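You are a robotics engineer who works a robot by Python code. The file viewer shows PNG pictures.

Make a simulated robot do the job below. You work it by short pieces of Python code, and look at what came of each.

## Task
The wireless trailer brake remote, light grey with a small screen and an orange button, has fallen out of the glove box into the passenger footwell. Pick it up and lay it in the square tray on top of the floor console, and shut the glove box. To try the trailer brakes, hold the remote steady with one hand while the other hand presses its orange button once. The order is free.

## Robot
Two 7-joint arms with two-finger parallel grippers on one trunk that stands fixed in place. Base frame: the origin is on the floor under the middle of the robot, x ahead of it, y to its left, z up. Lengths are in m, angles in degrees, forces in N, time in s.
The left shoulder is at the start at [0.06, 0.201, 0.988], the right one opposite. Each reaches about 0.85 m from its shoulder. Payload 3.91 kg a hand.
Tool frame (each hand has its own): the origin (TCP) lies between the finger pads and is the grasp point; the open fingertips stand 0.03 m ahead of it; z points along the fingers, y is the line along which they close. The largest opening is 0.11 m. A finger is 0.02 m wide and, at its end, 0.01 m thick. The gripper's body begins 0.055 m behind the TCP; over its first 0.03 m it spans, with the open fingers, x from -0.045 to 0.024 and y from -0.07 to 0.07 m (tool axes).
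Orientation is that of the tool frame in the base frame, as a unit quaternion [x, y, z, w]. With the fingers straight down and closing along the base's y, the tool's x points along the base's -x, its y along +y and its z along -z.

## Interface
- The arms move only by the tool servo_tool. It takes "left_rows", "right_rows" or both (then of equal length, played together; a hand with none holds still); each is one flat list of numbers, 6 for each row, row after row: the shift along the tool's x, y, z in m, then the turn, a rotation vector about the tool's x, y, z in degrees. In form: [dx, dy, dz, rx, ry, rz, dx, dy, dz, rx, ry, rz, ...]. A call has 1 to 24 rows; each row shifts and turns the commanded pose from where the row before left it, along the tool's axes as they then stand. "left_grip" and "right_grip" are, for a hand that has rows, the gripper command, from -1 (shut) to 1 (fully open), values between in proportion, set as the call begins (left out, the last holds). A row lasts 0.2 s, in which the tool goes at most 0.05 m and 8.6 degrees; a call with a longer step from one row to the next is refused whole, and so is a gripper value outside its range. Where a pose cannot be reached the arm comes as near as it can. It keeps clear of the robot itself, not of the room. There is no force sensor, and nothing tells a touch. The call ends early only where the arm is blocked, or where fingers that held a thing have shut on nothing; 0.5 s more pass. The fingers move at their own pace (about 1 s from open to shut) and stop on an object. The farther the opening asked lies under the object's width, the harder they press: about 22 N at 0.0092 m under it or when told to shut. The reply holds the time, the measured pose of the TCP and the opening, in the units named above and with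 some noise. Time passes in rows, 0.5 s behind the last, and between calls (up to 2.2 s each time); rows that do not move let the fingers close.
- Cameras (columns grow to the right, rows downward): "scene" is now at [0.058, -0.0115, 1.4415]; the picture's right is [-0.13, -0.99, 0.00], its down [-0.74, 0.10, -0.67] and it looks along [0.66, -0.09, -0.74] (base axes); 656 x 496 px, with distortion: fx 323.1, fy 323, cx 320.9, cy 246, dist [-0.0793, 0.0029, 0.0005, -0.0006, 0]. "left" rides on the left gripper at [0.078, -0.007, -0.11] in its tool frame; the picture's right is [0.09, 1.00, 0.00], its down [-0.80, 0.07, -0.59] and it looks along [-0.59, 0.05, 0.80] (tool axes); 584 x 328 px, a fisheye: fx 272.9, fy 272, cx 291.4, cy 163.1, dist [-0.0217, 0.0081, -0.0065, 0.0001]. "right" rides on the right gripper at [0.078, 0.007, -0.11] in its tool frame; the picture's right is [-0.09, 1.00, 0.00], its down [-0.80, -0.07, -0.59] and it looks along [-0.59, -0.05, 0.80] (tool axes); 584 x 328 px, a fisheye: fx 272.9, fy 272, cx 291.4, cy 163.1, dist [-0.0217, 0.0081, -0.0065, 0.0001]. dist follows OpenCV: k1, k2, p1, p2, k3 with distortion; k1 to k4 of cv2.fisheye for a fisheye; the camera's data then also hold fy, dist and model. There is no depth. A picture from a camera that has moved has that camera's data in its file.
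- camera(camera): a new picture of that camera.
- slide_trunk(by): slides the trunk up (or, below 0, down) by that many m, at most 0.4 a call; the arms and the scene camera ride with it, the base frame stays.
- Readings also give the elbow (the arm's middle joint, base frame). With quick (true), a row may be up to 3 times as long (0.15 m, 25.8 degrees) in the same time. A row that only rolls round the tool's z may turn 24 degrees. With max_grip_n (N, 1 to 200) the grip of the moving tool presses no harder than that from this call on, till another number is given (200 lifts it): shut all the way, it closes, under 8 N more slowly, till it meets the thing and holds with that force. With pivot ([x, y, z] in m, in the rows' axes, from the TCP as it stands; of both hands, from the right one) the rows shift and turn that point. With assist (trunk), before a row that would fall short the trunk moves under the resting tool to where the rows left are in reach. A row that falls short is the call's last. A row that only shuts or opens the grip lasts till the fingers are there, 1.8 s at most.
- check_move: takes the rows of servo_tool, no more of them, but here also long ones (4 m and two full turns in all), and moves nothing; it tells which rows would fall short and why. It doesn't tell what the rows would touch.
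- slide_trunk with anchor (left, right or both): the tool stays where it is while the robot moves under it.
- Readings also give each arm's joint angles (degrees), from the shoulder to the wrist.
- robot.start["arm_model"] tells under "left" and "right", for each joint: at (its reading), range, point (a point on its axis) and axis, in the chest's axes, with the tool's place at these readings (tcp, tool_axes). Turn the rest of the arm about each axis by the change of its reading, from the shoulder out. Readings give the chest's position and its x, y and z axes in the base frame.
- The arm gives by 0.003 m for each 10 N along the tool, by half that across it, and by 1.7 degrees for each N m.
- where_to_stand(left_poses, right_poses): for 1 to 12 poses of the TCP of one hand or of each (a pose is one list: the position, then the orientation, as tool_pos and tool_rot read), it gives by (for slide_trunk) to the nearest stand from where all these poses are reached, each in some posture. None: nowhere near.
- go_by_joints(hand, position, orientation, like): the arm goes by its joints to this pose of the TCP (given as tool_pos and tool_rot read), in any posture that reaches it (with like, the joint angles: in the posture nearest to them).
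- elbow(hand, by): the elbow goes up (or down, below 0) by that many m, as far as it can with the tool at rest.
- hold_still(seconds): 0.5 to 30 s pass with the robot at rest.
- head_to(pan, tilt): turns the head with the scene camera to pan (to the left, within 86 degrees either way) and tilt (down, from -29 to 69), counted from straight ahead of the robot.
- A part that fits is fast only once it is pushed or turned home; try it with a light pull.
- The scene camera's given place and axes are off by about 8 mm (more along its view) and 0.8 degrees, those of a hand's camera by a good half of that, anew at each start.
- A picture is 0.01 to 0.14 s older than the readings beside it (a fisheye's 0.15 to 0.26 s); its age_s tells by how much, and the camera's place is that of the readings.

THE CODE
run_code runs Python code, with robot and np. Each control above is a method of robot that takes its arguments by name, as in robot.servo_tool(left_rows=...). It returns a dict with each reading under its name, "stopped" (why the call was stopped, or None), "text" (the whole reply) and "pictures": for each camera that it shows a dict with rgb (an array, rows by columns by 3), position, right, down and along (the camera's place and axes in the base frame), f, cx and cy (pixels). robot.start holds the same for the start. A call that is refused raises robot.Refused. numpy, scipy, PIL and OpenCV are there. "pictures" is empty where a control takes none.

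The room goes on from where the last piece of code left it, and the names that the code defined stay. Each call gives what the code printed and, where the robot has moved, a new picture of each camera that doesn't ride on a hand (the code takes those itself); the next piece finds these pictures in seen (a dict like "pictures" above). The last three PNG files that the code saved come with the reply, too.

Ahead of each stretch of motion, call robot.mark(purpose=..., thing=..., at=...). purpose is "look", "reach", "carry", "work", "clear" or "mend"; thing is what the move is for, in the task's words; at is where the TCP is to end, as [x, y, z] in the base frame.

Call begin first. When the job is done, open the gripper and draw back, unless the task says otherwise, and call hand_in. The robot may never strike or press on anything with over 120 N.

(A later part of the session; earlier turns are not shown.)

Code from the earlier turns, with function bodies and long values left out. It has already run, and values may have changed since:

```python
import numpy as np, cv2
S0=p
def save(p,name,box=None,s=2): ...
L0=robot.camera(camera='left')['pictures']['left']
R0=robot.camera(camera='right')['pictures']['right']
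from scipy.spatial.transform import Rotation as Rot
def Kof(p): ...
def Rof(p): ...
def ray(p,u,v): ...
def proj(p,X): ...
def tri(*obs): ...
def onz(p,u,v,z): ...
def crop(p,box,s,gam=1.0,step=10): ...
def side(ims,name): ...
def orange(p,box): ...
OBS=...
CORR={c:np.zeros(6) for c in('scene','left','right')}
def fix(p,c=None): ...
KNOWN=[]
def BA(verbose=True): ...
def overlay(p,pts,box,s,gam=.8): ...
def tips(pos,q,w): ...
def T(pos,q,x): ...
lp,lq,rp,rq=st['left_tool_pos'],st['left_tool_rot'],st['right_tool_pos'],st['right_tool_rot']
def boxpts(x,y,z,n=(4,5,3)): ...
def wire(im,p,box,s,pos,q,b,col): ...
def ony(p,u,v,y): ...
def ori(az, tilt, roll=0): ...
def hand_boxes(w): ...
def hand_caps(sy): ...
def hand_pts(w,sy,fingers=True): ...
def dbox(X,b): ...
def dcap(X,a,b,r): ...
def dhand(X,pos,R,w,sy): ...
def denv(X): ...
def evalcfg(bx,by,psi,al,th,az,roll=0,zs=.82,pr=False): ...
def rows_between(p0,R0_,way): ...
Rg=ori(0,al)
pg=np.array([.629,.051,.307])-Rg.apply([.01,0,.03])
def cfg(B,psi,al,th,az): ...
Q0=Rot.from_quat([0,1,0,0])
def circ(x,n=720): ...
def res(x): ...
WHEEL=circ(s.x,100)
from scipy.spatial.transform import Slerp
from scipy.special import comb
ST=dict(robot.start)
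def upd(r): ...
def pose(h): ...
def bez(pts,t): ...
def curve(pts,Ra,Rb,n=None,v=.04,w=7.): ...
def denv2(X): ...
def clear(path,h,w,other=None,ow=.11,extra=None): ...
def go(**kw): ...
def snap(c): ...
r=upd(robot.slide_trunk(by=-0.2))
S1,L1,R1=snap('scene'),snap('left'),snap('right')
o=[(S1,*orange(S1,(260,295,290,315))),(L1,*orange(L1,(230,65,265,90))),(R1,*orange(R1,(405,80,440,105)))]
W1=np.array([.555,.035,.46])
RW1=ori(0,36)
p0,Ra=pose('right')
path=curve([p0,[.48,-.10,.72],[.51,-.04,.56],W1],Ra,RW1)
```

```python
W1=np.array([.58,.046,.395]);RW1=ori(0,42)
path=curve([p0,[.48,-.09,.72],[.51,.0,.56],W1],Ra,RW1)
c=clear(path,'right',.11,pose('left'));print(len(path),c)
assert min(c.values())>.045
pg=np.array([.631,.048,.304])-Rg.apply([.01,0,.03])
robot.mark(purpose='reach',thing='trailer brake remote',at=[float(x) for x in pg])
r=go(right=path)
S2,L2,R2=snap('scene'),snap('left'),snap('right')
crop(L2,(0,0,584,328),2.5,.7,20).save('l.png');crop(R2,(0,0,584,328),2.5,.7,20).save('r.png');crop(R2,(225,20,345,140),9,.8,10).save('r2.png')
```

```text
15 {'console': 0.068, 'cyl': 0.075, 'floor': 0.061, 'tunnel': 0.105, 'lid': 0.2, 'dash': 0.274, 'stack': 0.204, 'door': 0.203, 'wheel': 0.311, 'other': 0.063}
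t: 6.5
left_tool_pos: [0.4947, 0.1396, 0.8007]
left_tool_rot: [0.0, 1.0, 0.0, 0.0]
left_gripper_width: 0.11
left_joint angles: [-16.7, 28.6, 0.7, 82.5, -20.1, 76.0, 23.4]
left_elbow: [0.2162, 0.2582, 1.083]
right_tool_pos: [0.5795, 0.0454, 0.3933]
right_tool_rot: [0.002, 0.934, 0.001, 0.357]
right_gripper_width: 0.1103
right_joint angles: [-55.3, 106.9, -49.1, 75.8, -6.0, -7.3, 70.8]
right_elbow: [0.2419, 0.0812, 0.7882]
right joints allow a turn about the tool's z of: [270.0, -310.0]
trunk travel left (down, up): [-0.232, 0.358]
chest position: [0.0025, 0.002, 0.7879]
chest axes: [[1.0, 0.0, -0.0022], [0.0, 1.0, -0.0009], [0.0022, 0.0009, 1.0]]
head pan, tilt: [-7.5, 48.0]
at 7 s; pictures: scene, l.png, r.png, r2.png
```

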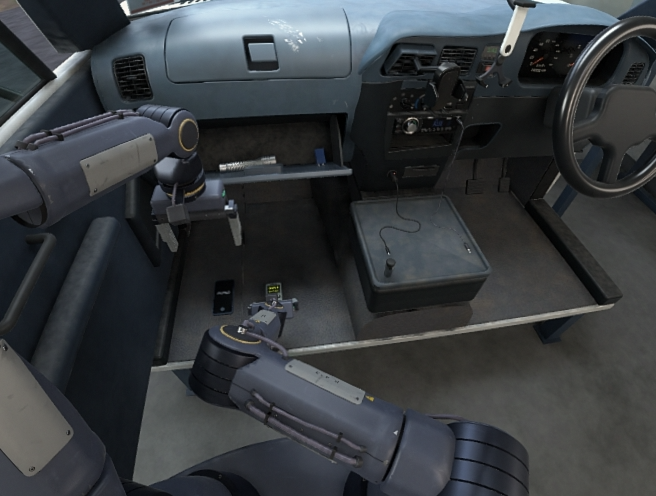

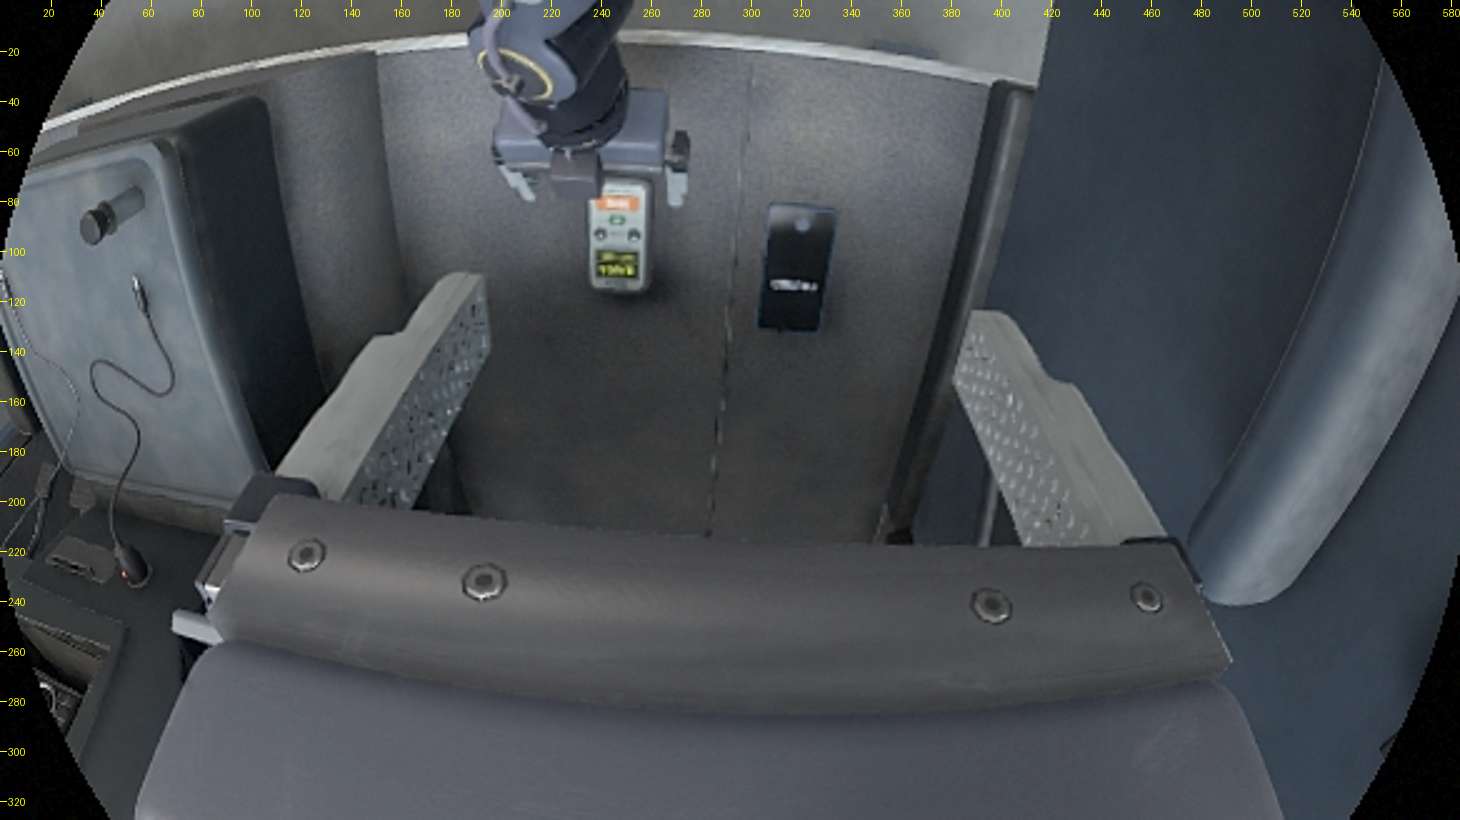

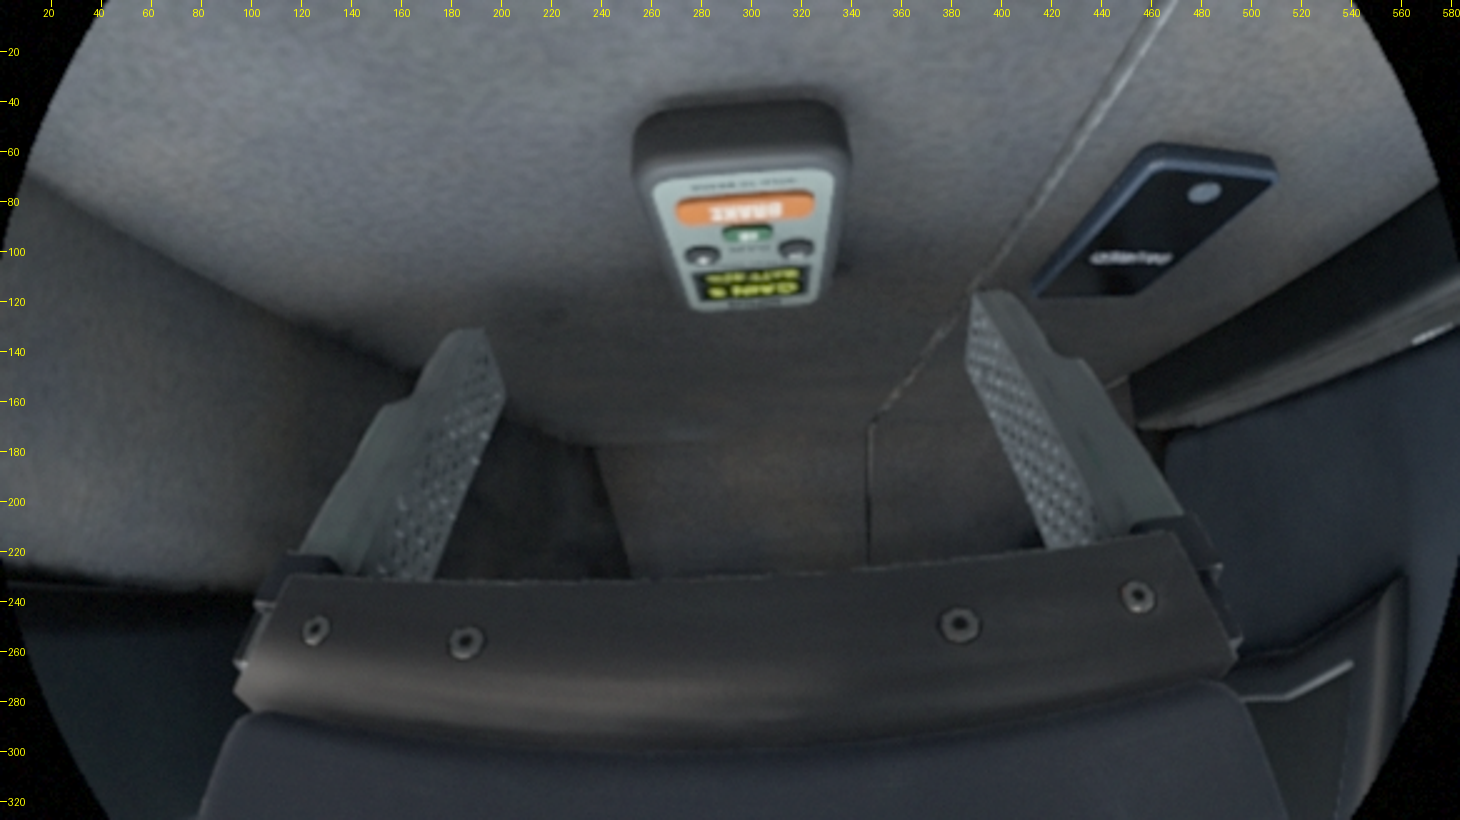

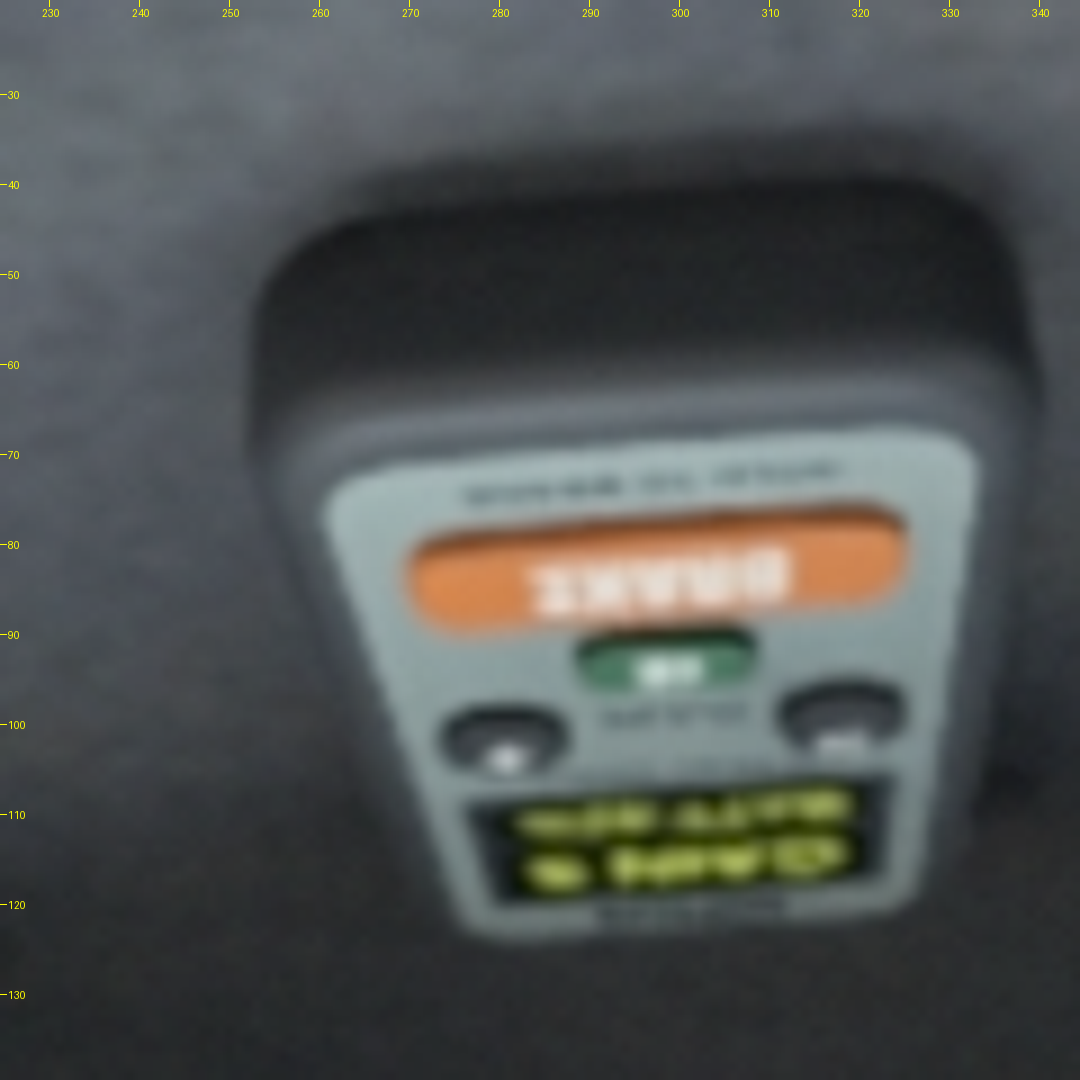

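```python
OBS['orange']+=[(R2,297.7,84.0)];OBS['bA']+=[(R2,318,100)];OBS['bB']+=[(R2,280.5,102.3)];OBS['phone']+=[(R2,480.7,76.2)]
OBS['screen']+=[(R2,300.3,113.3),(L1,246.4,104.9),(R1,418.5,117.6),(S1,272.8,288.6)]
OBS['green']=[(R2,298.6,93.8),(L1,246.4,87.1),(R1,421.3,101.1),(S1,273.4,299.9)]
P=BA()
F=fix(R2);zt=P['screen'][2]
print('top',[onz(F,u,v,zt) for u,v in[(297,68.7),(260.5,77),(333,72),(274,121),(327,118),(301,123),(297.5,76.2)]])
print('btn',[onz(F,u,v,P['orange'][2]) for u,v in[(297.5,79),(298,88.5),(269.5,85),(325.5,81.5),(298.5,91.3)]])
print('side',[onz(F,u,v,zt-.004) for u,v in[(251.5,70),(340,66),(296,59)]])
o,d=ray(F,296,41)
for x in(.598,.6,.602,.604):print(o+d*(x-o[0])/d[0])
pr,Rr=pose('right');TR=tips(pr,Rr.as_quat(),.11)
im=overlay(fix(L2),TR,(185,0,290,125),8)
wire(im,fix(L2),np.array((185,0,290,125)),8,pr,Rr.as_quat(),((-.045,.024),(-.07,.07),(-.085,-.055)),'red')
im2=overlay(fix(S2),TR,(225,275,310,365),8)
wire(im2,fix(S2),np.array((225,275,310,365)),8,pr,Rr.as_quat(),((-.045,.024),(-.07,.07),(-.085,-.055)),'red')
side([im,im2],'a.png')
side([overlay(fix(R2),TR,(150,110,220,190),9),overlay(fix(R2),TR,(365,100,435,180),9)],'c.png')
```

```text
scene [0.0051 0.0054 0.0099] [-0.32  0.69 -0.02]
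left [0.0015 0.0005 0.0032] [ 0.08 -0.3   0.25]
right [-0.0007 -0.0037  0.0036] [-0.22 -0.01 -0.38]
orange [0.6229 0.0494 0.3273] [0.0017 0.001  0.0012] [0.1, 0.1, 0.4, 0.2, 0.2, 1.0, 0.2]
bA [0.6533 0.0648 0.3274] [0.0017 0.001  0.0012] [0.1, 0.3, 0.1, 0.3, 0.1, 0.7, 0.1]
bB [0.6538 0.034  0.3269] [0.0017 0.001  0.0012] [0.1, 0.3, 0.2, 0.1, 0.1, 0.5, 0.1]
screen [0.6849 0.0493 0.3255] [0.0017 0.001  0.0011] [0.3, 0.1, 0.2, 0.1, 0.1, 0.6, 0.3]
plug1 [ 0.5804 -0.2761  0.5815] [0.0015 0.0013 0.0021] [0.2, 0.3, 0.7, 1.1, 0.3, 1.1]
plug2 [ 0.5628 -0.4973  0.5826] [0.0022 0.0028 0.0033] [0.3, 0.2, 0.5, 0.3, 0.3]
cyl [ 0.519  -0.2561  0.6242] [0.0013 0.0011 0.0019] [0.1, 0.2, 0.9, 0.7, 0.4, 0.8]
led [ 0.7919 -0.334   0.6843] [0.0024 0.0018 0.0022] [0.1, 0.4, 0.1, 0.2, 0.3]
lidLi [0.7326 0.266  0.7536] [0.0022 0.0016 0.0018] [0.7, 0.2, 0.5, 0.4]
lidLo [0.7247 0.2658 0.7405] [0.0022 0.0016 0.0018] [0.2, 0.1, 0.7, 0.4]
lidRo [ 0.7324 -0.194   0.7342] [0.0018 0.0013 0.0017] [0.3, 0.3, 0.3, 0.4, 0.2]
lidRi [ 0.7411 -0.1952  0.7456] [0.0018 0.0013 0.0017] [0.5, 0.7, 0.5, 0.5, 0.7]
trayNR [ 0.4902 -0.515   0.5874] [0.0022 0.0035 0.005 ] [1.2, 0.6, 0.9]
trayFL [ 0.7834 -0.2206  0.592 ] [0.0081 0.0017 0.0098] [0.5, 0.3]
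latchL [0.7808 0.0844 0.7196] [0.008  0.0014 0.0084] [0.1, 0.1]
latchR [ 0.7873 -0.0163  0.7141] [0.0059 0.0021 0.0062] [0.4, 0.2]
cheekL [0.764  0.2437 0.7397] [0.003  0.0018 0.0027] [0.2, 0.6, 0.6]
cheekR [ 0.7728 -0.1752  0.7337] [0.0061 0.0015 0.0057] [0.3, 0.2]
dashlamp [ 0.8573 -0.8226  0.9729] [0.0078 0.009  0.0037] [0.5, 0.4]
openR [ 0.8333 -0.192   0.8523] [0.0106 0.0028 0.0064] [0.1, 0.1]
phone [0.6369 0.2194 0.3121] [0.0017 0.0014 0.0012] [0.1, 0.1, 0.5, 1.0, 0.2]
floorc [ 0.4762 -0.1904  0.3042] [0.0017 0.0015 0.0037] [0.2, 0.2]
green [0.639  0.0494 0.3275] [0.0018 0.001  0.0012] [0.2, 0.2, 0.7, 0.2]
[[1.0, 0.1], [-0.0, -0.1], [0.0, -0.2], [-1.2, -0.1], [3.4, 0.6], [3.7, -0.4], [-2.4, -0.1], [-3.0, -0.5], [3.6, -0.6], [3.1, -1.7], [-5.0, 0.1], [-4.6, -1.4]]
top [array([0.6045, 0.0501, 0.3255]), array([0.6113, 0.0248, 0.3255]), array([0.6118, 0.0744, 0.3255]), array([0.7004, 0.0228, 0.3255]), array([0.7023, 0.0752, 0.3255]), array([0.7121, 0.0491, 0.3255]), array([0.6148, 0.0499, 0.3255])]
btn [array([0.6156, 0.0498, 0.3273]), array([0.6303, 0.0495, 0.3273]), array([0.621 , 0.0296, 0.3273]), array([0.6219, 0.0695, 0.3273]), array([0.6351, 0.0496, 0.3273])]
side [array([0.6072, 0.0193, 0.3215]), array([0.6106, 0.0796, 0.3215]), array([0.5986, 0.05  , 0.3215])]
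[0.598      0.05090889 0.30707656]
[0.6        0.05089764 0.30556228]
[0.602     0.0508864 0.304048 ]
[0.604      0.05087515 0.30253372]
at 7 s; pictures: a.png, c.png
```

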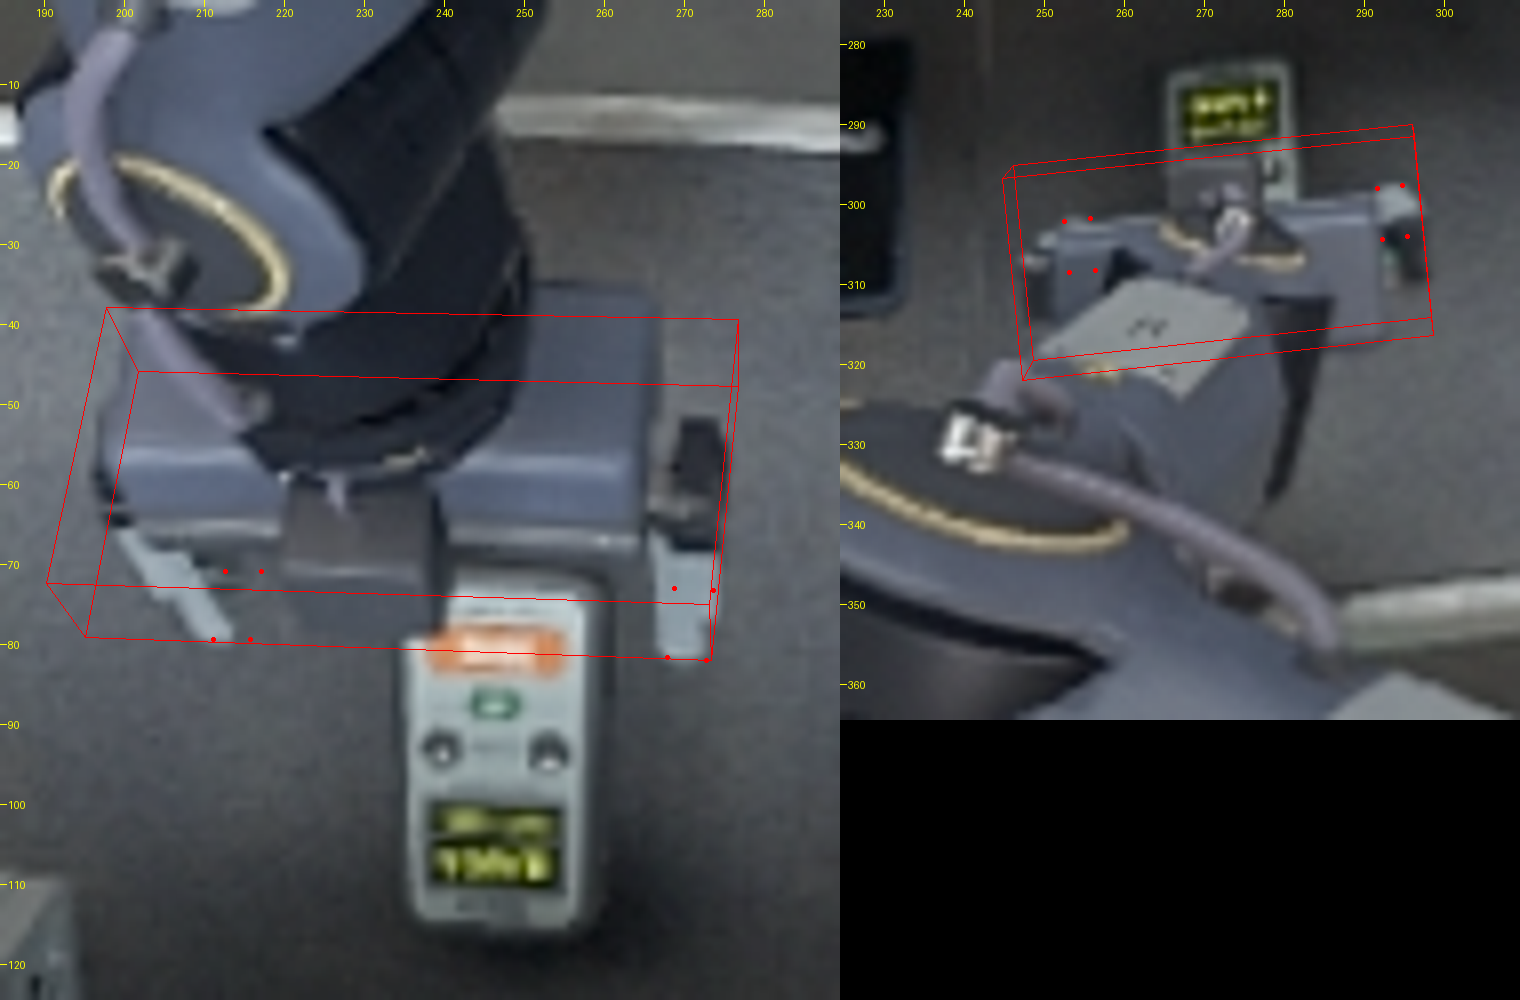

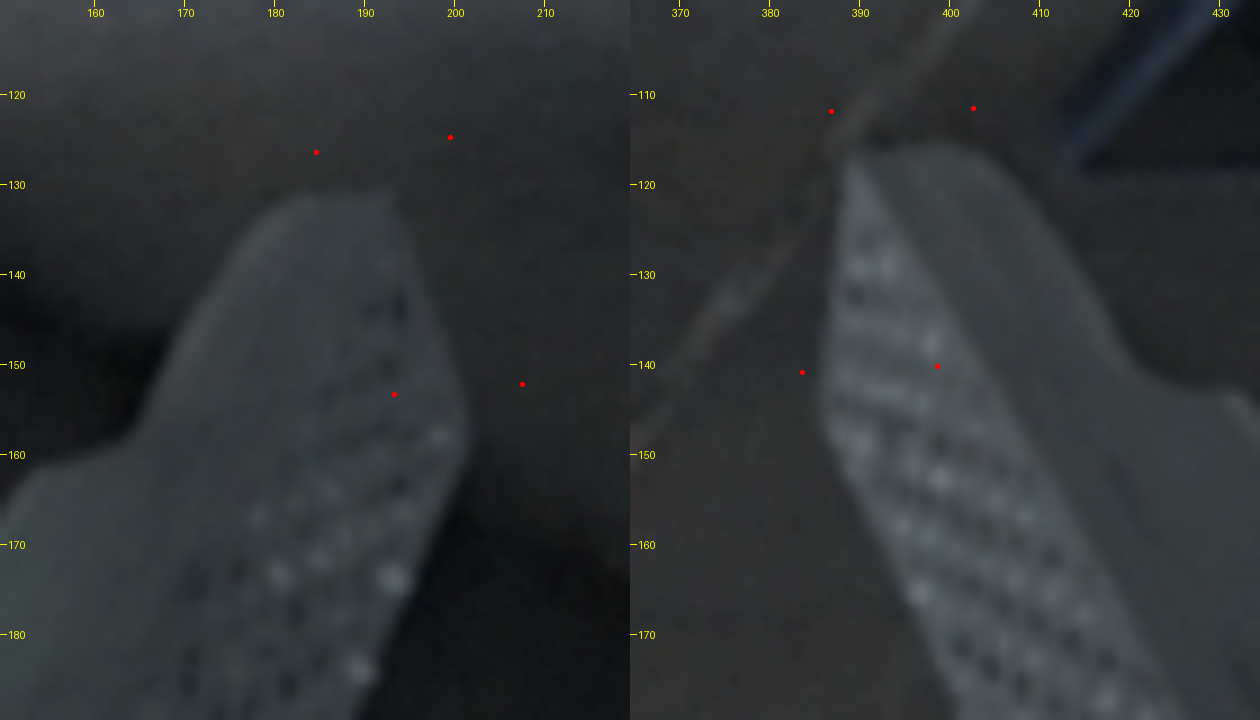

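```python
for i in range(5):
    r=robot.camera(camera='right');p=r['pictures']['right']
    print({k:r[k] for k in r if 'tool' in k or k=='t'},p['position'],p['along'],p['right'])
for p,pos,q in((R0,rp,rq),(R1,[0.468,-0.2415,0.773],rq),(R2,pr,Rr.as_quat()),(L0,lp,lq),(L1,[0.4941,0.1397,0.8027],lq),(L2,[0.4947,0.1396,0.8007],lq)):
    Ri=Rot.from_quat(q).inv();print(p['position'],Ri.apply(p['position']-pos).round(4),Ri.apply(p['along']).round(4),Ri.apply(p['right']).round(4))
```

```text
{} [0.4462 0.0524 0.4243] [ 0.9779 -0.0544 -0.2016] [0.0678 0.9959 0.0601]
{} [0.4462 0.0524 0.4243] [ 0.9779 -0.0544 -0.2016] [0.0678 0.9959 0.0601]
{} [0.4462 0.0524 0.4243] [ 0.9779 -0.0544 -0.2016] [0.0678 0.9959 0.0601]
{} [0.4462 0.0524 0.4243] [ 0.9779 -0.0544 -0.2016] [0.0678 0.9959 0.0601]
{} [0.4462 0.0524 0.4243] [ 0.9779 -0.0544 -0.2016] [0.0678 0.9959 0.0601]
[ 0.388  -0.2341  1.0837] [ 0.0805  0.0087 -0.1112] [-0.5916 -0.0513  0.8046] [-0.0887  0.996  -0.0017]
[ 0.3877 -0.2358  0.8832] [ 0.0803  0.0057 -0.1102] [-0.5919 -0.051   0.8043] [-0.088   0.9961 -0.0017]
[0.4462 0.0524 0.4243] [ 0.0787  0.0067 -0.112 ] [-0.5944 -0.0521  0.8024] [-8.620e-02  9.963e-01  9.000e-04]
[0.4162 0.1322 1.1107] [ 0.079  -0.0076 -0.1092] [-0.5914  0.053   0.8046] [ 0.0879  0.9961 -0.0011]
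[0.4155 0.1318 0.9123] [ 0.0786 -0.0079 -0.1096] [-0.5911  0.0532  0.8049] [ 0.0875  0.9962 -0.0016]
[0.4171 0.1323 0.9126] [ 0.0776 -0.0073 -0.1119] [-0.5912  0.0523  0.8048] [0.088  0.9961 0.    ]
at 7 s; pictures: none, as the robot has not moved
```

```python
def mount(h):
    s=1 if h=='right' else -1
    r_=np.array([-s*.0885,.9961,0]);a=np.array([-.5915,-s*.0526,.8046]);r_/=np.linalg.norm(r_);a-=r_*(a@r_);a/=np.linalg.norm(a)
    return np.array([.0783,s*.007,-.110]),np.array([r_,np.cross(a,r_),a]).T
def toolof(p):
    m,M=mount(p['cam']);R=Rot.from_matrix(Rof(p)@M.T);return p['position']-R.apply(m),R
def pose(h): return toolof(snap(h))
def TT(p,x): a,R=toolof(p);return a+R.apply(x)
print(toolof(R2)[0],toolof(R2)[1].as_quat())
for hw in(.055,.058,.0565):
    KNOWN[:]=[(TT(L0,[.01,hw+.005,.03]),S0,173,251.4,.7),(TT(L0,[.01,-hw-.005,.03]),S0,237.6,245.4,.7),
(TT(R0,[.01,hw+.005,.03]),S0,373.3,252.3,.7),(TT(R0,[.01,-hw-.005,.03]),S0,431.3,246.3,.7),
(TT(L0,[.01,-hw,.03]),L0,193.2,109,2),(TT(L0,[-.01,-hw,.03]),L0,196,139.5,2),(TT(L0,[.01,hw,.03]),L0,387.8,123.4,2),(TT(L0,[-.01,hw,.03]),L0,380.3,151.7,2),
(TT(R0,[.01,-hw,.03]),R0,193,130.3,2),(TT(R0,[-.01,-hw,.03]),R0,201.7,158.5,2),(TT(R0,[.01,hw,.03]),R0,388.4,116,2),(TT(R0,[-.01,hw,.03]),R0,385,146.3,2),
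(TT(R2,[-.01,hw,.03]),L2,266.5,81.7,.7),(TT(R2,[-.01,-hw,.03]),L2,213.7,79.5,.7)]
    P=BA(False);print(hw,{c:np.r_[CORR[c][:3]*1000,np.degrees(CORR[c][3:])].round(2).tolist() for c in CORR})
    print([(proj(fix(p),X)[0]-[u,v]).round(1).tolist() for X,p,u,v,s in KNOWN])
    print({k:P[k].round(4).tolist() for k in('orange','screen','phone','floorc','plug1')})
F=fix(R2);zt=P['screen'][2]
print('side',[onz(F,u,v,zt-.004) for u,v in[(251.5,70),(340,66),(296,59)]])
o,d=ray(F,296,41)
for x in(.598,.6,.602):print(o+d*(x-o[0])/d[0])
# floor height from the seam, seen from above and from close by
for z in(.298,.302,.306,.31):print(z,[onz(F,u,v,z)[:2] for u,v in[(464,8),(432,52),(404,94)]],[onz(fix(L2),u,v,z)[:2] for u,v in[(298.5,45),(293.5,108),(288,160)]])
```

```text
[0.57799376 0.04515223 0.39501238] [1.11170035e-03 9.33482903e-01 1.63019438e-05 3.58620181e-01]
0.055 {'scene': [5.51, 5.57, 13.48, -0.41, 0.6, 0.04], 'left': [1.38, -0.66, 5.47, 0.09, -0.2, 0.31], 'right': [0.51, -5.5, 5.5, -0.23, 0.03, -0.33]}
[[0.9, 0.2], [0.1, -0.1], [0.1, -0.4], [-0.6, -0.3], [1.2, 0.2], [1.6, -0.5], [-2.3, -0.4], [-3.0, -0.4], [1.8, -0.4], [1.6, -0.9], [-1.9, -0.1], [-1.8, -0.8], [0.7, -0.1], [0.9, 0.0]]
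{'orange': [0.6224, 0.0509, 0.3264], 'screen': [0.6844, 0.0508, 0.3243], 'phone': [0.637, 0.22, 0.311], 'floorc': [0.4761, -0.1886, 0.3023], 'plug1': [0.5803, -0.2745, 0.5789]}
0.058 {'scene': [5.67, 5.75, 8.31, -0.37, 0.61, -0.02], 'left': [1.07, -0.14, 0.35, 0.08, -0.1, 0.3], 'right': [0.91, -4.77, 1.46, -0.21, -0.08, -0.37]}
[[0.4, 0.3], [2.3, -0.1], [-2.0, -0.0], [-0.3, -0.1], [-0.5, 0.7], [-0.1, -0.9], [-0.6, 0.5], [-1.1, -0.5], [-0.5, -0.3], [-0.7, -1.6], [0.5, -0.2], [0.6, -1.7], [2.1, 0.4], [-0.1, 0.4]]
{'orange': [0.6215, 0.051, 0.3263], 'screen': [0.6837, 0.0509, 0.3246], 'phone': [0.6356, 0.2215, 0.3112], 'floorc': [0.4742, -0.1891, 0.3047], 'plug1': [0.5784, -0.2748, 0.5824]}
0.0565 {'scene': [5.67, 5.6, 11.19, -0.4, 0.6, 0.01], 'left': [1.2, -0.4, 2.96, 0.09, -0.15, 0.31], 'right': [0.73, -5.15, 3.56, -0.21, -0.02, -0.35]}
[[0.6, 0.2], [1.2, -0.1], [-0.9, -0.2], [-0.4, -0.2], [0.3, 0.5], [0.7, -0.7], [-1.4, 0.1], [-2.0, -0.5], [0.5, -0.4], [0.3, -1.2], [-0.7, -0.1], [-0.6, -1.2], [1.4, 0.1], [0.3, 0.2]]
{'orange': [0.622, 0.051, 0.3263], 'screen': [0.6841, 0.0509, 0.3245], 'phone': [0.6363, 0.2208, 0.3111], 'floorc': [0.4752, -0.1888, 0.3034], 'plug1': [0.5794, -0.2746, 0.5806]}
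side [array([0.6065, 0.0209, 0.3205]), array([0.61  , 0.0811, 0.3205]), array([0.598 , 0.0515, 0.3205])]
[0.598      0.05247244 0.30554832]
[0.6        0.05246128 0.30403386]
[0.602      0.05245012 0.3025194 ]
0.298 [array([0.5649, 0.1667]), array([0.6231, 0.1639]), array([0.7073, 0.165 ])] [array([0.5394, 0.1602]), array([0.6985, 0.1626]), array([0.8569, 0.1611])]
0.302 [array([0.561 , 0.1629]), array([0.6173, 0.1603]), array([0.6988, 0.1613])] [array([0.5386, 0.16  ]), array([0.6967, 0.1624]), array([0.854 , 0.1609])]
0.306 [array([0.5572, 0.1591]), array([0.6115, 0.1566]), array([0.6902, 0.1576])] [array([0.5378, 0.1598]), array([0.6948, 0.1622]), array([0.8511, 0.1607])]
0.31 [array([0.5533, 0.1554]), array([0.6058, 0.1529]), array([0.6816, 0.1539])] [array([0.537 , 0.1597]), array([0.693 , 0.1621]), array([0.8483, 0.1605])]
at 7 s; pictures: none, as the robot has not moved
```

```python
Rg=ori(0,45);pg=np.array([.6275,.051,.3055])-Rg.apply([.01,0,.03])
p0,Ra=pose('right')
path=curve([p0,pg+[-.012,0,.03],pg],Ra,Rg,v=.022)
print(len(path),robot.check_move(right_rows=rows_between(p0,Ra,path))['text'])
robot.mark(purpose='reach',thing='trailer brake remote',at=[float(x) for x in pg])
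r=go(right=path,right_grip=0.55)
L3,R3=snap('left'),snap('right');print(pg,toolof(R3)[0])
crop(R3,(140,60,440,240),4.5,.7,20).save('r.png');crop(L3,(190,20,300,130),7,.7,20).save('l.png')
```

```text
5 every row is in reach
t: 9.9
left_tool_pos: [0.4947, 0.1395, 0.8007]
left_tool_rot: [0.0, 1.0, 0.0, 0.0]
left_gripper_width: 0.11
left_joint angles: [-16.7, 28.5, 0.7, 82.5, -20.1, 76.0, 23.4]
left_elbow: [0.2162, 0.2582, 1.083]
right_tool_pos: [0.6136, 0.052, 0.3334]
right_tool_rot: [0.0, 0.925, -0.001, 0.38]
right_gripper_width: 0.0849
right_joint angles: [-25.7, 104.6, -12.8, 57.4, 58.7, -27.9, -38.3]
right_elbow: [0.3566, -0.0387, 0.7544]
right joints allow a turn about the tool's z of: [250.0, -200.0]
trunk travel left (down, up): [-0.232, 0.358]
chest position: [0.0027, 0.0019, 0.7878]
chest axes: [[1.0, 0.0, -0.0024], [0.0, 1.0, -0.0007], [0.0024, 0.0007, 1.0]]
head pan, tilt: [-7.5, 48.0]
[0.61335786 0.051      0.33378427] [0.61224927 0.05165673 0.33371794]
at 10 s; pictures: scene, r.png, l.png
```

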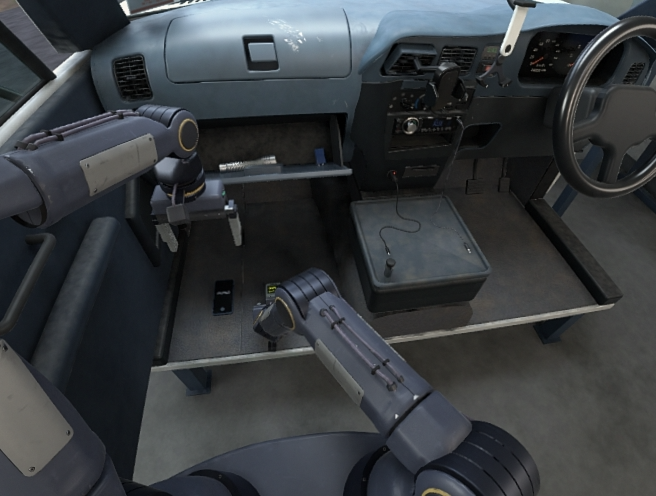

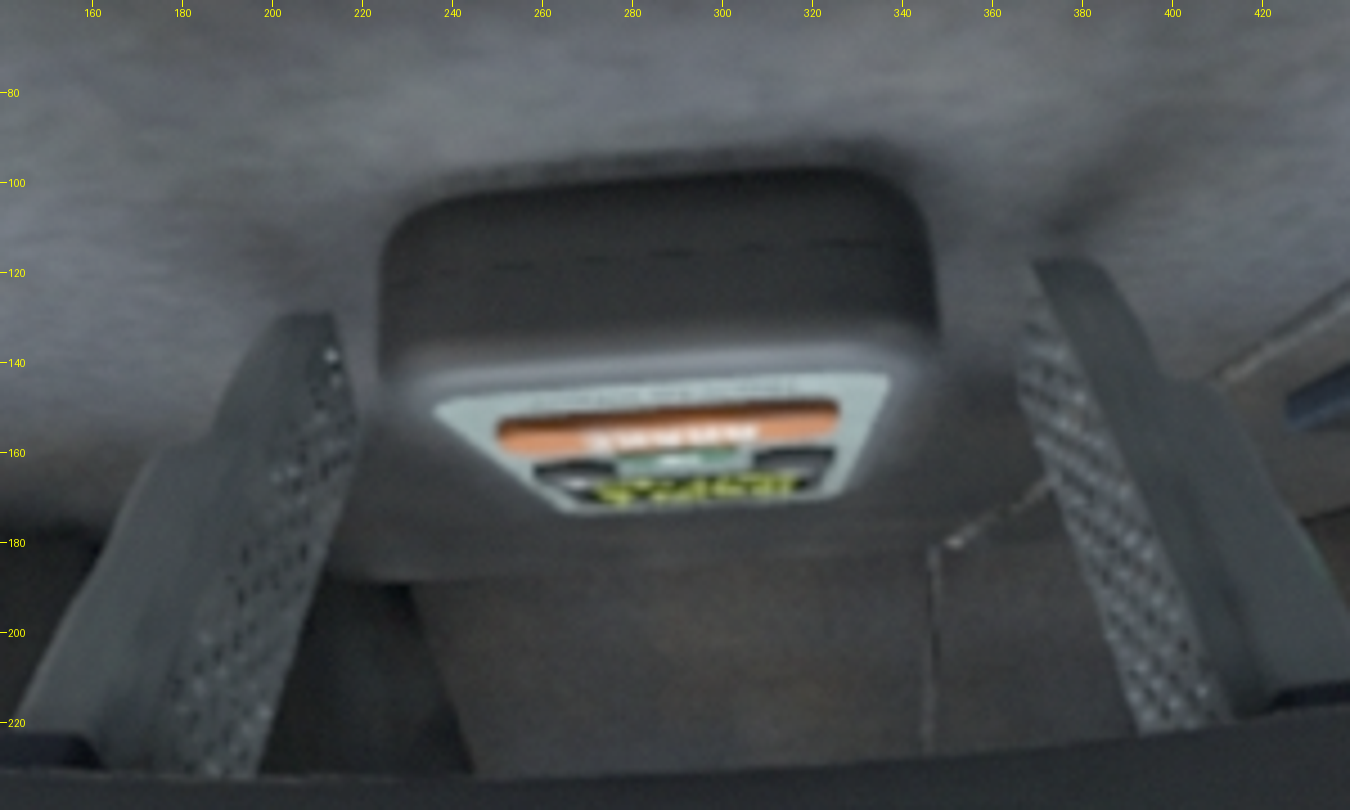

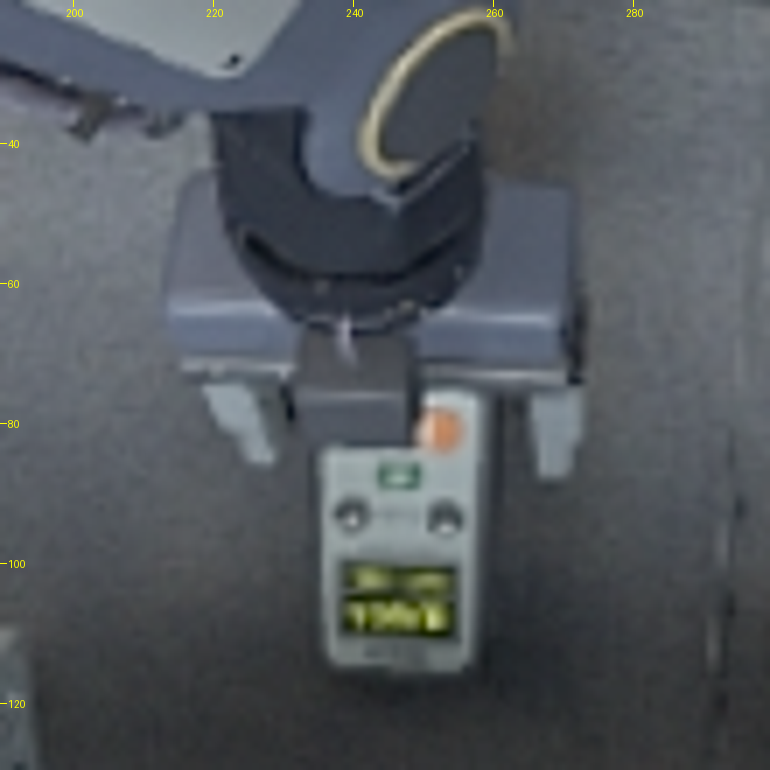

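```python
r=upd(robot.servo_tool(right_rows=[0.]*6,right_grip=-1));print(r['text'])
L4,R4=snap('left'),snap('right');print(toolof(R4)[0],toolof(R4)[1].as_quat())
crop(R4,(190,80,390,200),6.5,.7,10).save('r.png');crop(L4,(190,20,300,130),7,.7,10).save('l.png')
```

```text
t: 11.8
left_tool_pos: [0.4948, 0.1395, 0.8006]
left_tool_rot: [0.0, 1.0, 0.0, 0.0]
left_gripper_width: 0.11
left_joint angles: [-16.7, 28.6, 0.7, 82.5, -20.1, 76.0, 23.4]
left_elbow: [0.2162, 0.2582, 1.083]
right_tool_pos: [0.6134, 0.0511, 0.334]
right_tool_rot: [-0.001, 0.925, -0.002, 0.38]
right_gripper_width: 0.0613
right_joint angles: [-25.8, 104.5, -12.9, 57.5, 59.2, -27.8, -38.8]
right_elbow: [0.3543, -0.0426, 0.7559]
right joints allow a turn about the tool's z of: [260.0, -200.0]
trunk travel left (down, up): [-0.232, 0.358]
chest position: [0.0027, 0.0019, 0.7878]
chest axes: [[1.0, 0.0, -0.0025], [0.0, 1.0, -0.0007], [0.0025, 0.0007, 1.0]]
head pan, tilt: [-7.5, 48.0]
[0.61221836 0.05171437 0.33382227] [-0.00133055  0.92501652 -0.0020114   0.37991922]
at 12 s; pictures: scene, r.png, l.png
```

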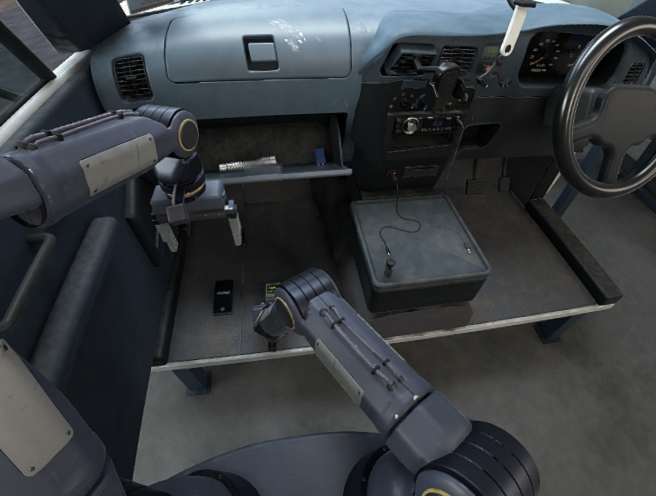

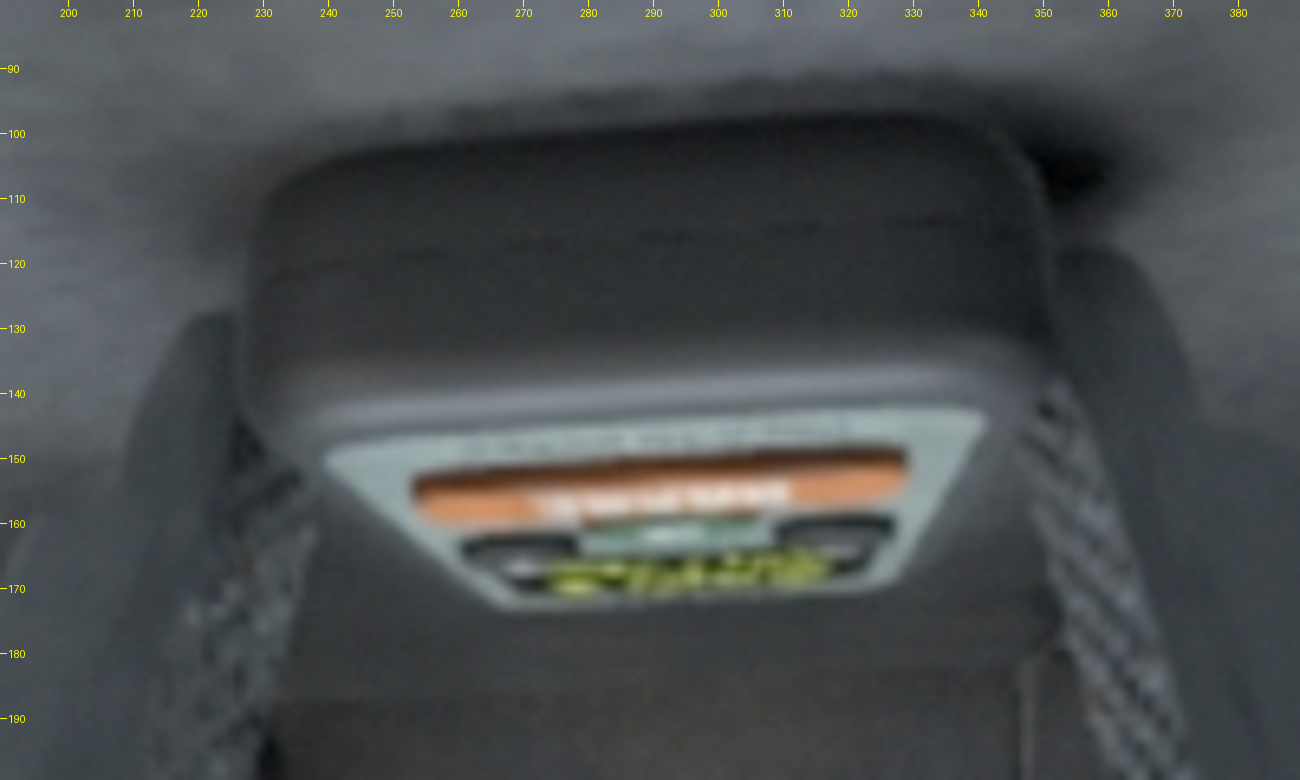

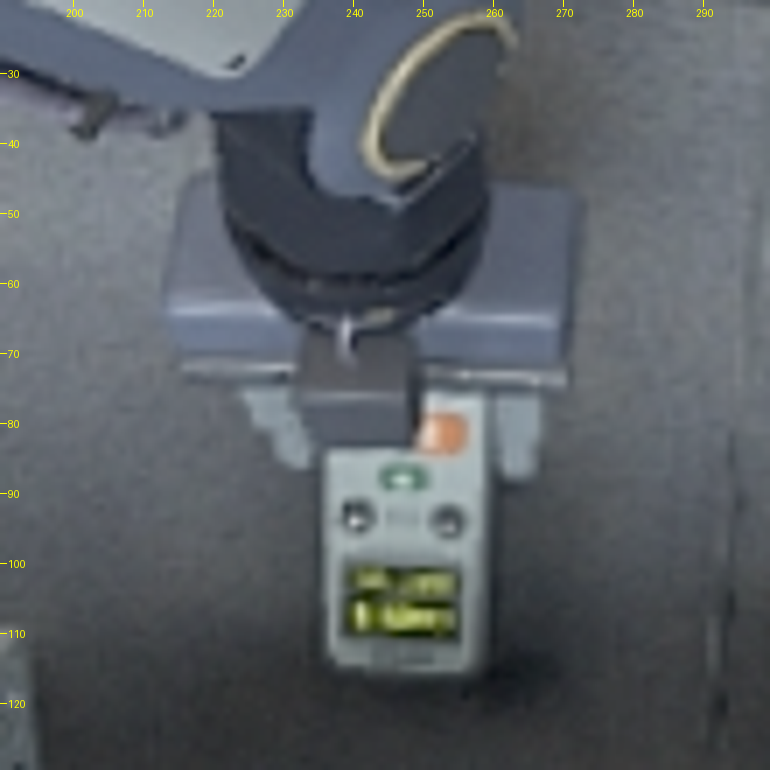

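```python
pG,RG=toolof(R4)
Bt=RG.inv().apply(np.array([.6223,.0518,.3263])-pG);print('button in tool',Bt)
REM=RG.inv().apply(boxpts((.597,.716),(.021,.083),(.302,.3265),(5,3,2))-pG)
def Rz(a):return Rot.from_euler('z',a,degrees=True)
B=np.array([.51,-.20,.72]);psi=60
RH=Rz(psi)*RG;pH=B-RH.apply(Bt)
RP=ori(-114,45);pP=B-RP.apply([.01,0,.03])
lp_,lR_=pose('left')
pathR=curve([pG,pG+[-.02,-.005,.14],[.54,-.03,.70],pH],RG,RH)
print(len(pathR),clear(pathR[2:],'right',.061,(lp_,lR_),.11,REM))
pre=pP+np.array([.012,.025,.035])
pathL=curve([lp_,[.55,-.02,.82],pre],lR_,RP,w=8)
print(len(pathL),clear(pathL[5:],'left',0,(pH,RH),.061),clear([(pP,RP)],'left',0,(pH,RH),.061))
n1,n2=len(pathR),len(pathL)
print(robot.check_move(right_rows=rows_between(pG,RG,pathR))['text'])
a=pathR[::-3][::-1];b=pathL[::-3][::-1]+[(pP-[0,0,.006],RP)]
print(robot.check_move(right_rows=rows_between(pG,RG,a+[a[-1]]*len(b)),left_rows=rows_between(lp_,lR_,[(lp_,lR_)]*len(a)+b))['text'])
print(np.array([p for p,R in pathR]).round(3))
```

```text
button in tool [-0.00188452  0.00011181  0.01243654]
15 {'console': 0.089, 'cyl': 0.067, 'floor': 0.08, 'tunnel': 0.116, 'lid': 0.115, 'dash': 0.231, 'stack': 0.151, 'door': 0.21, 'wheel': 0.258, 'other': 0.096}
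17 {'console': 0.167, 'cyl': 0.144, 'floor': 0.45, 'tunnel': 0.285, 'lid': 0.123, 'dash': 0.153, 'stack': 0.125, 'door': 0.171, 'wheel': 0.414, 'other': 0.04} {'console': 0.13, 'cyl': 0.101, 'floor': 0.415, 'tunnel': 0.25, 'lid': 0.12, 'dash': 0.165, 'stack': 0.126, 'door': 0.325, 'wheel': 0.396, 'other': 0.019}
every row is in reach
every row is in reach
[[ 0.61   0.051  0.349]
 [ 0.605  0.048  0.38 ]
 [ 0.598  0.042  0.417]
 [ 0.591  0.033  0.454]
 [ 0.584  0.022  0.491]
 [ 0.576  0.009  0.526]
 [ 0.567 -0.007  0.561]
 [ 0.559 -0.026  0.594]
 [ 0.55  -0.047  0.625]
 [ 0.541 -0.071  0.654]
 [ 0.532 -0.099  0.679]
 [ 0.523 -0.13   0.7  ]
 [ 0.514 -0.165  0.716]
 [ 0.508 -0.194  0.725]
 [ 0.505 -0.209  0.728]]
at 12 s; pictures: scene
```

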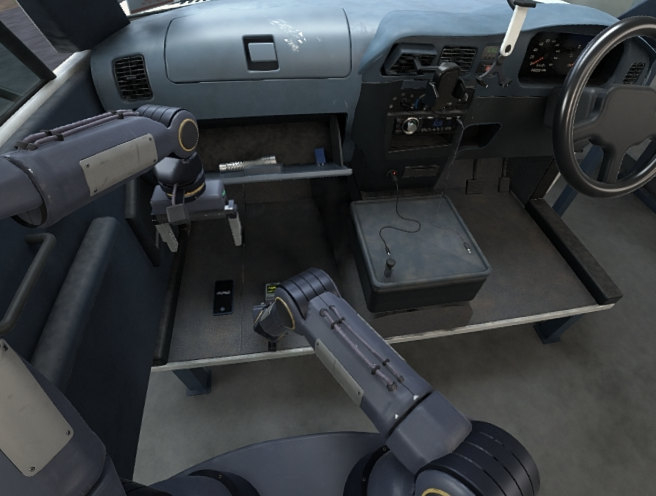

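```python
pathR=curve([pG,pG+[-.02,-.005,.14],[.54,-.03,.70],pH],RG,RH,n=18)
robot.mark(purpose='carry',thing='trailer brake remote',at=[float(x) for x in pH])
r=go(right=pathR)
S5,L5,R5=snap('scene'),snap('left'),snap('right');print(pH,toolof(R5)[0],(RH.inv()*toolof(R5)[1]).as_rotvec(degrees=True))
crop(R5,(190,80,390,200),6.5,.7,10).save('r.png');crop(R5,(0,0,584,328),2.5,.6,20).save('r2.png');crop(S5,(300,120,500,280),6,.7,10).save('s.png')
```

```text
t: 15.9
left_tool_pos: [0.4949, 0.1392, 0.8026]
left_tool_rot: [0.0, 1.0, 0.0, 0.0]
left_gripper_width: 0.11
left_joint angles: [-16.6, 28.7, 0.7, 82.5, -20.1, 75.9, 23.4]
left_elbow: [0.2162, 0.2582, 1.083]
right_tool_pos: [0.5089, -0.2105, 0.7271]
right_tool_rot: [-0.461, 0.8, 0.192, 0.333]
right_gripper_width: 0.0613
right_joint angles: [55.2, 34.4, 55.8, 102.7, -8.3, 37.3, -67.7]
right_elbow: [0.1698, -0.445, 0.9954]
right joints allow a turn about the tool's z of: [280.0, -150.0]
trunk travel left (down, up): [-0.232, 0.358]
chest position: [0.0003, -0.0003, 0.7881]
chest axes: [[1.0, 0.0, -0.002], [0.0, 1.0, 0.0006], [0.002, -0.0006, 1.0]]
head pan, tilt: [-7.5, 48.0]
[ 0.50503334 -0.20877377  0.72752227] [ 0.50674843 -0.20972094  0.72847342] [-0.13058507 -0.5069997   0.17877359]
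at 16 s; pictures: scene, r.png, r2.png, s.png
```

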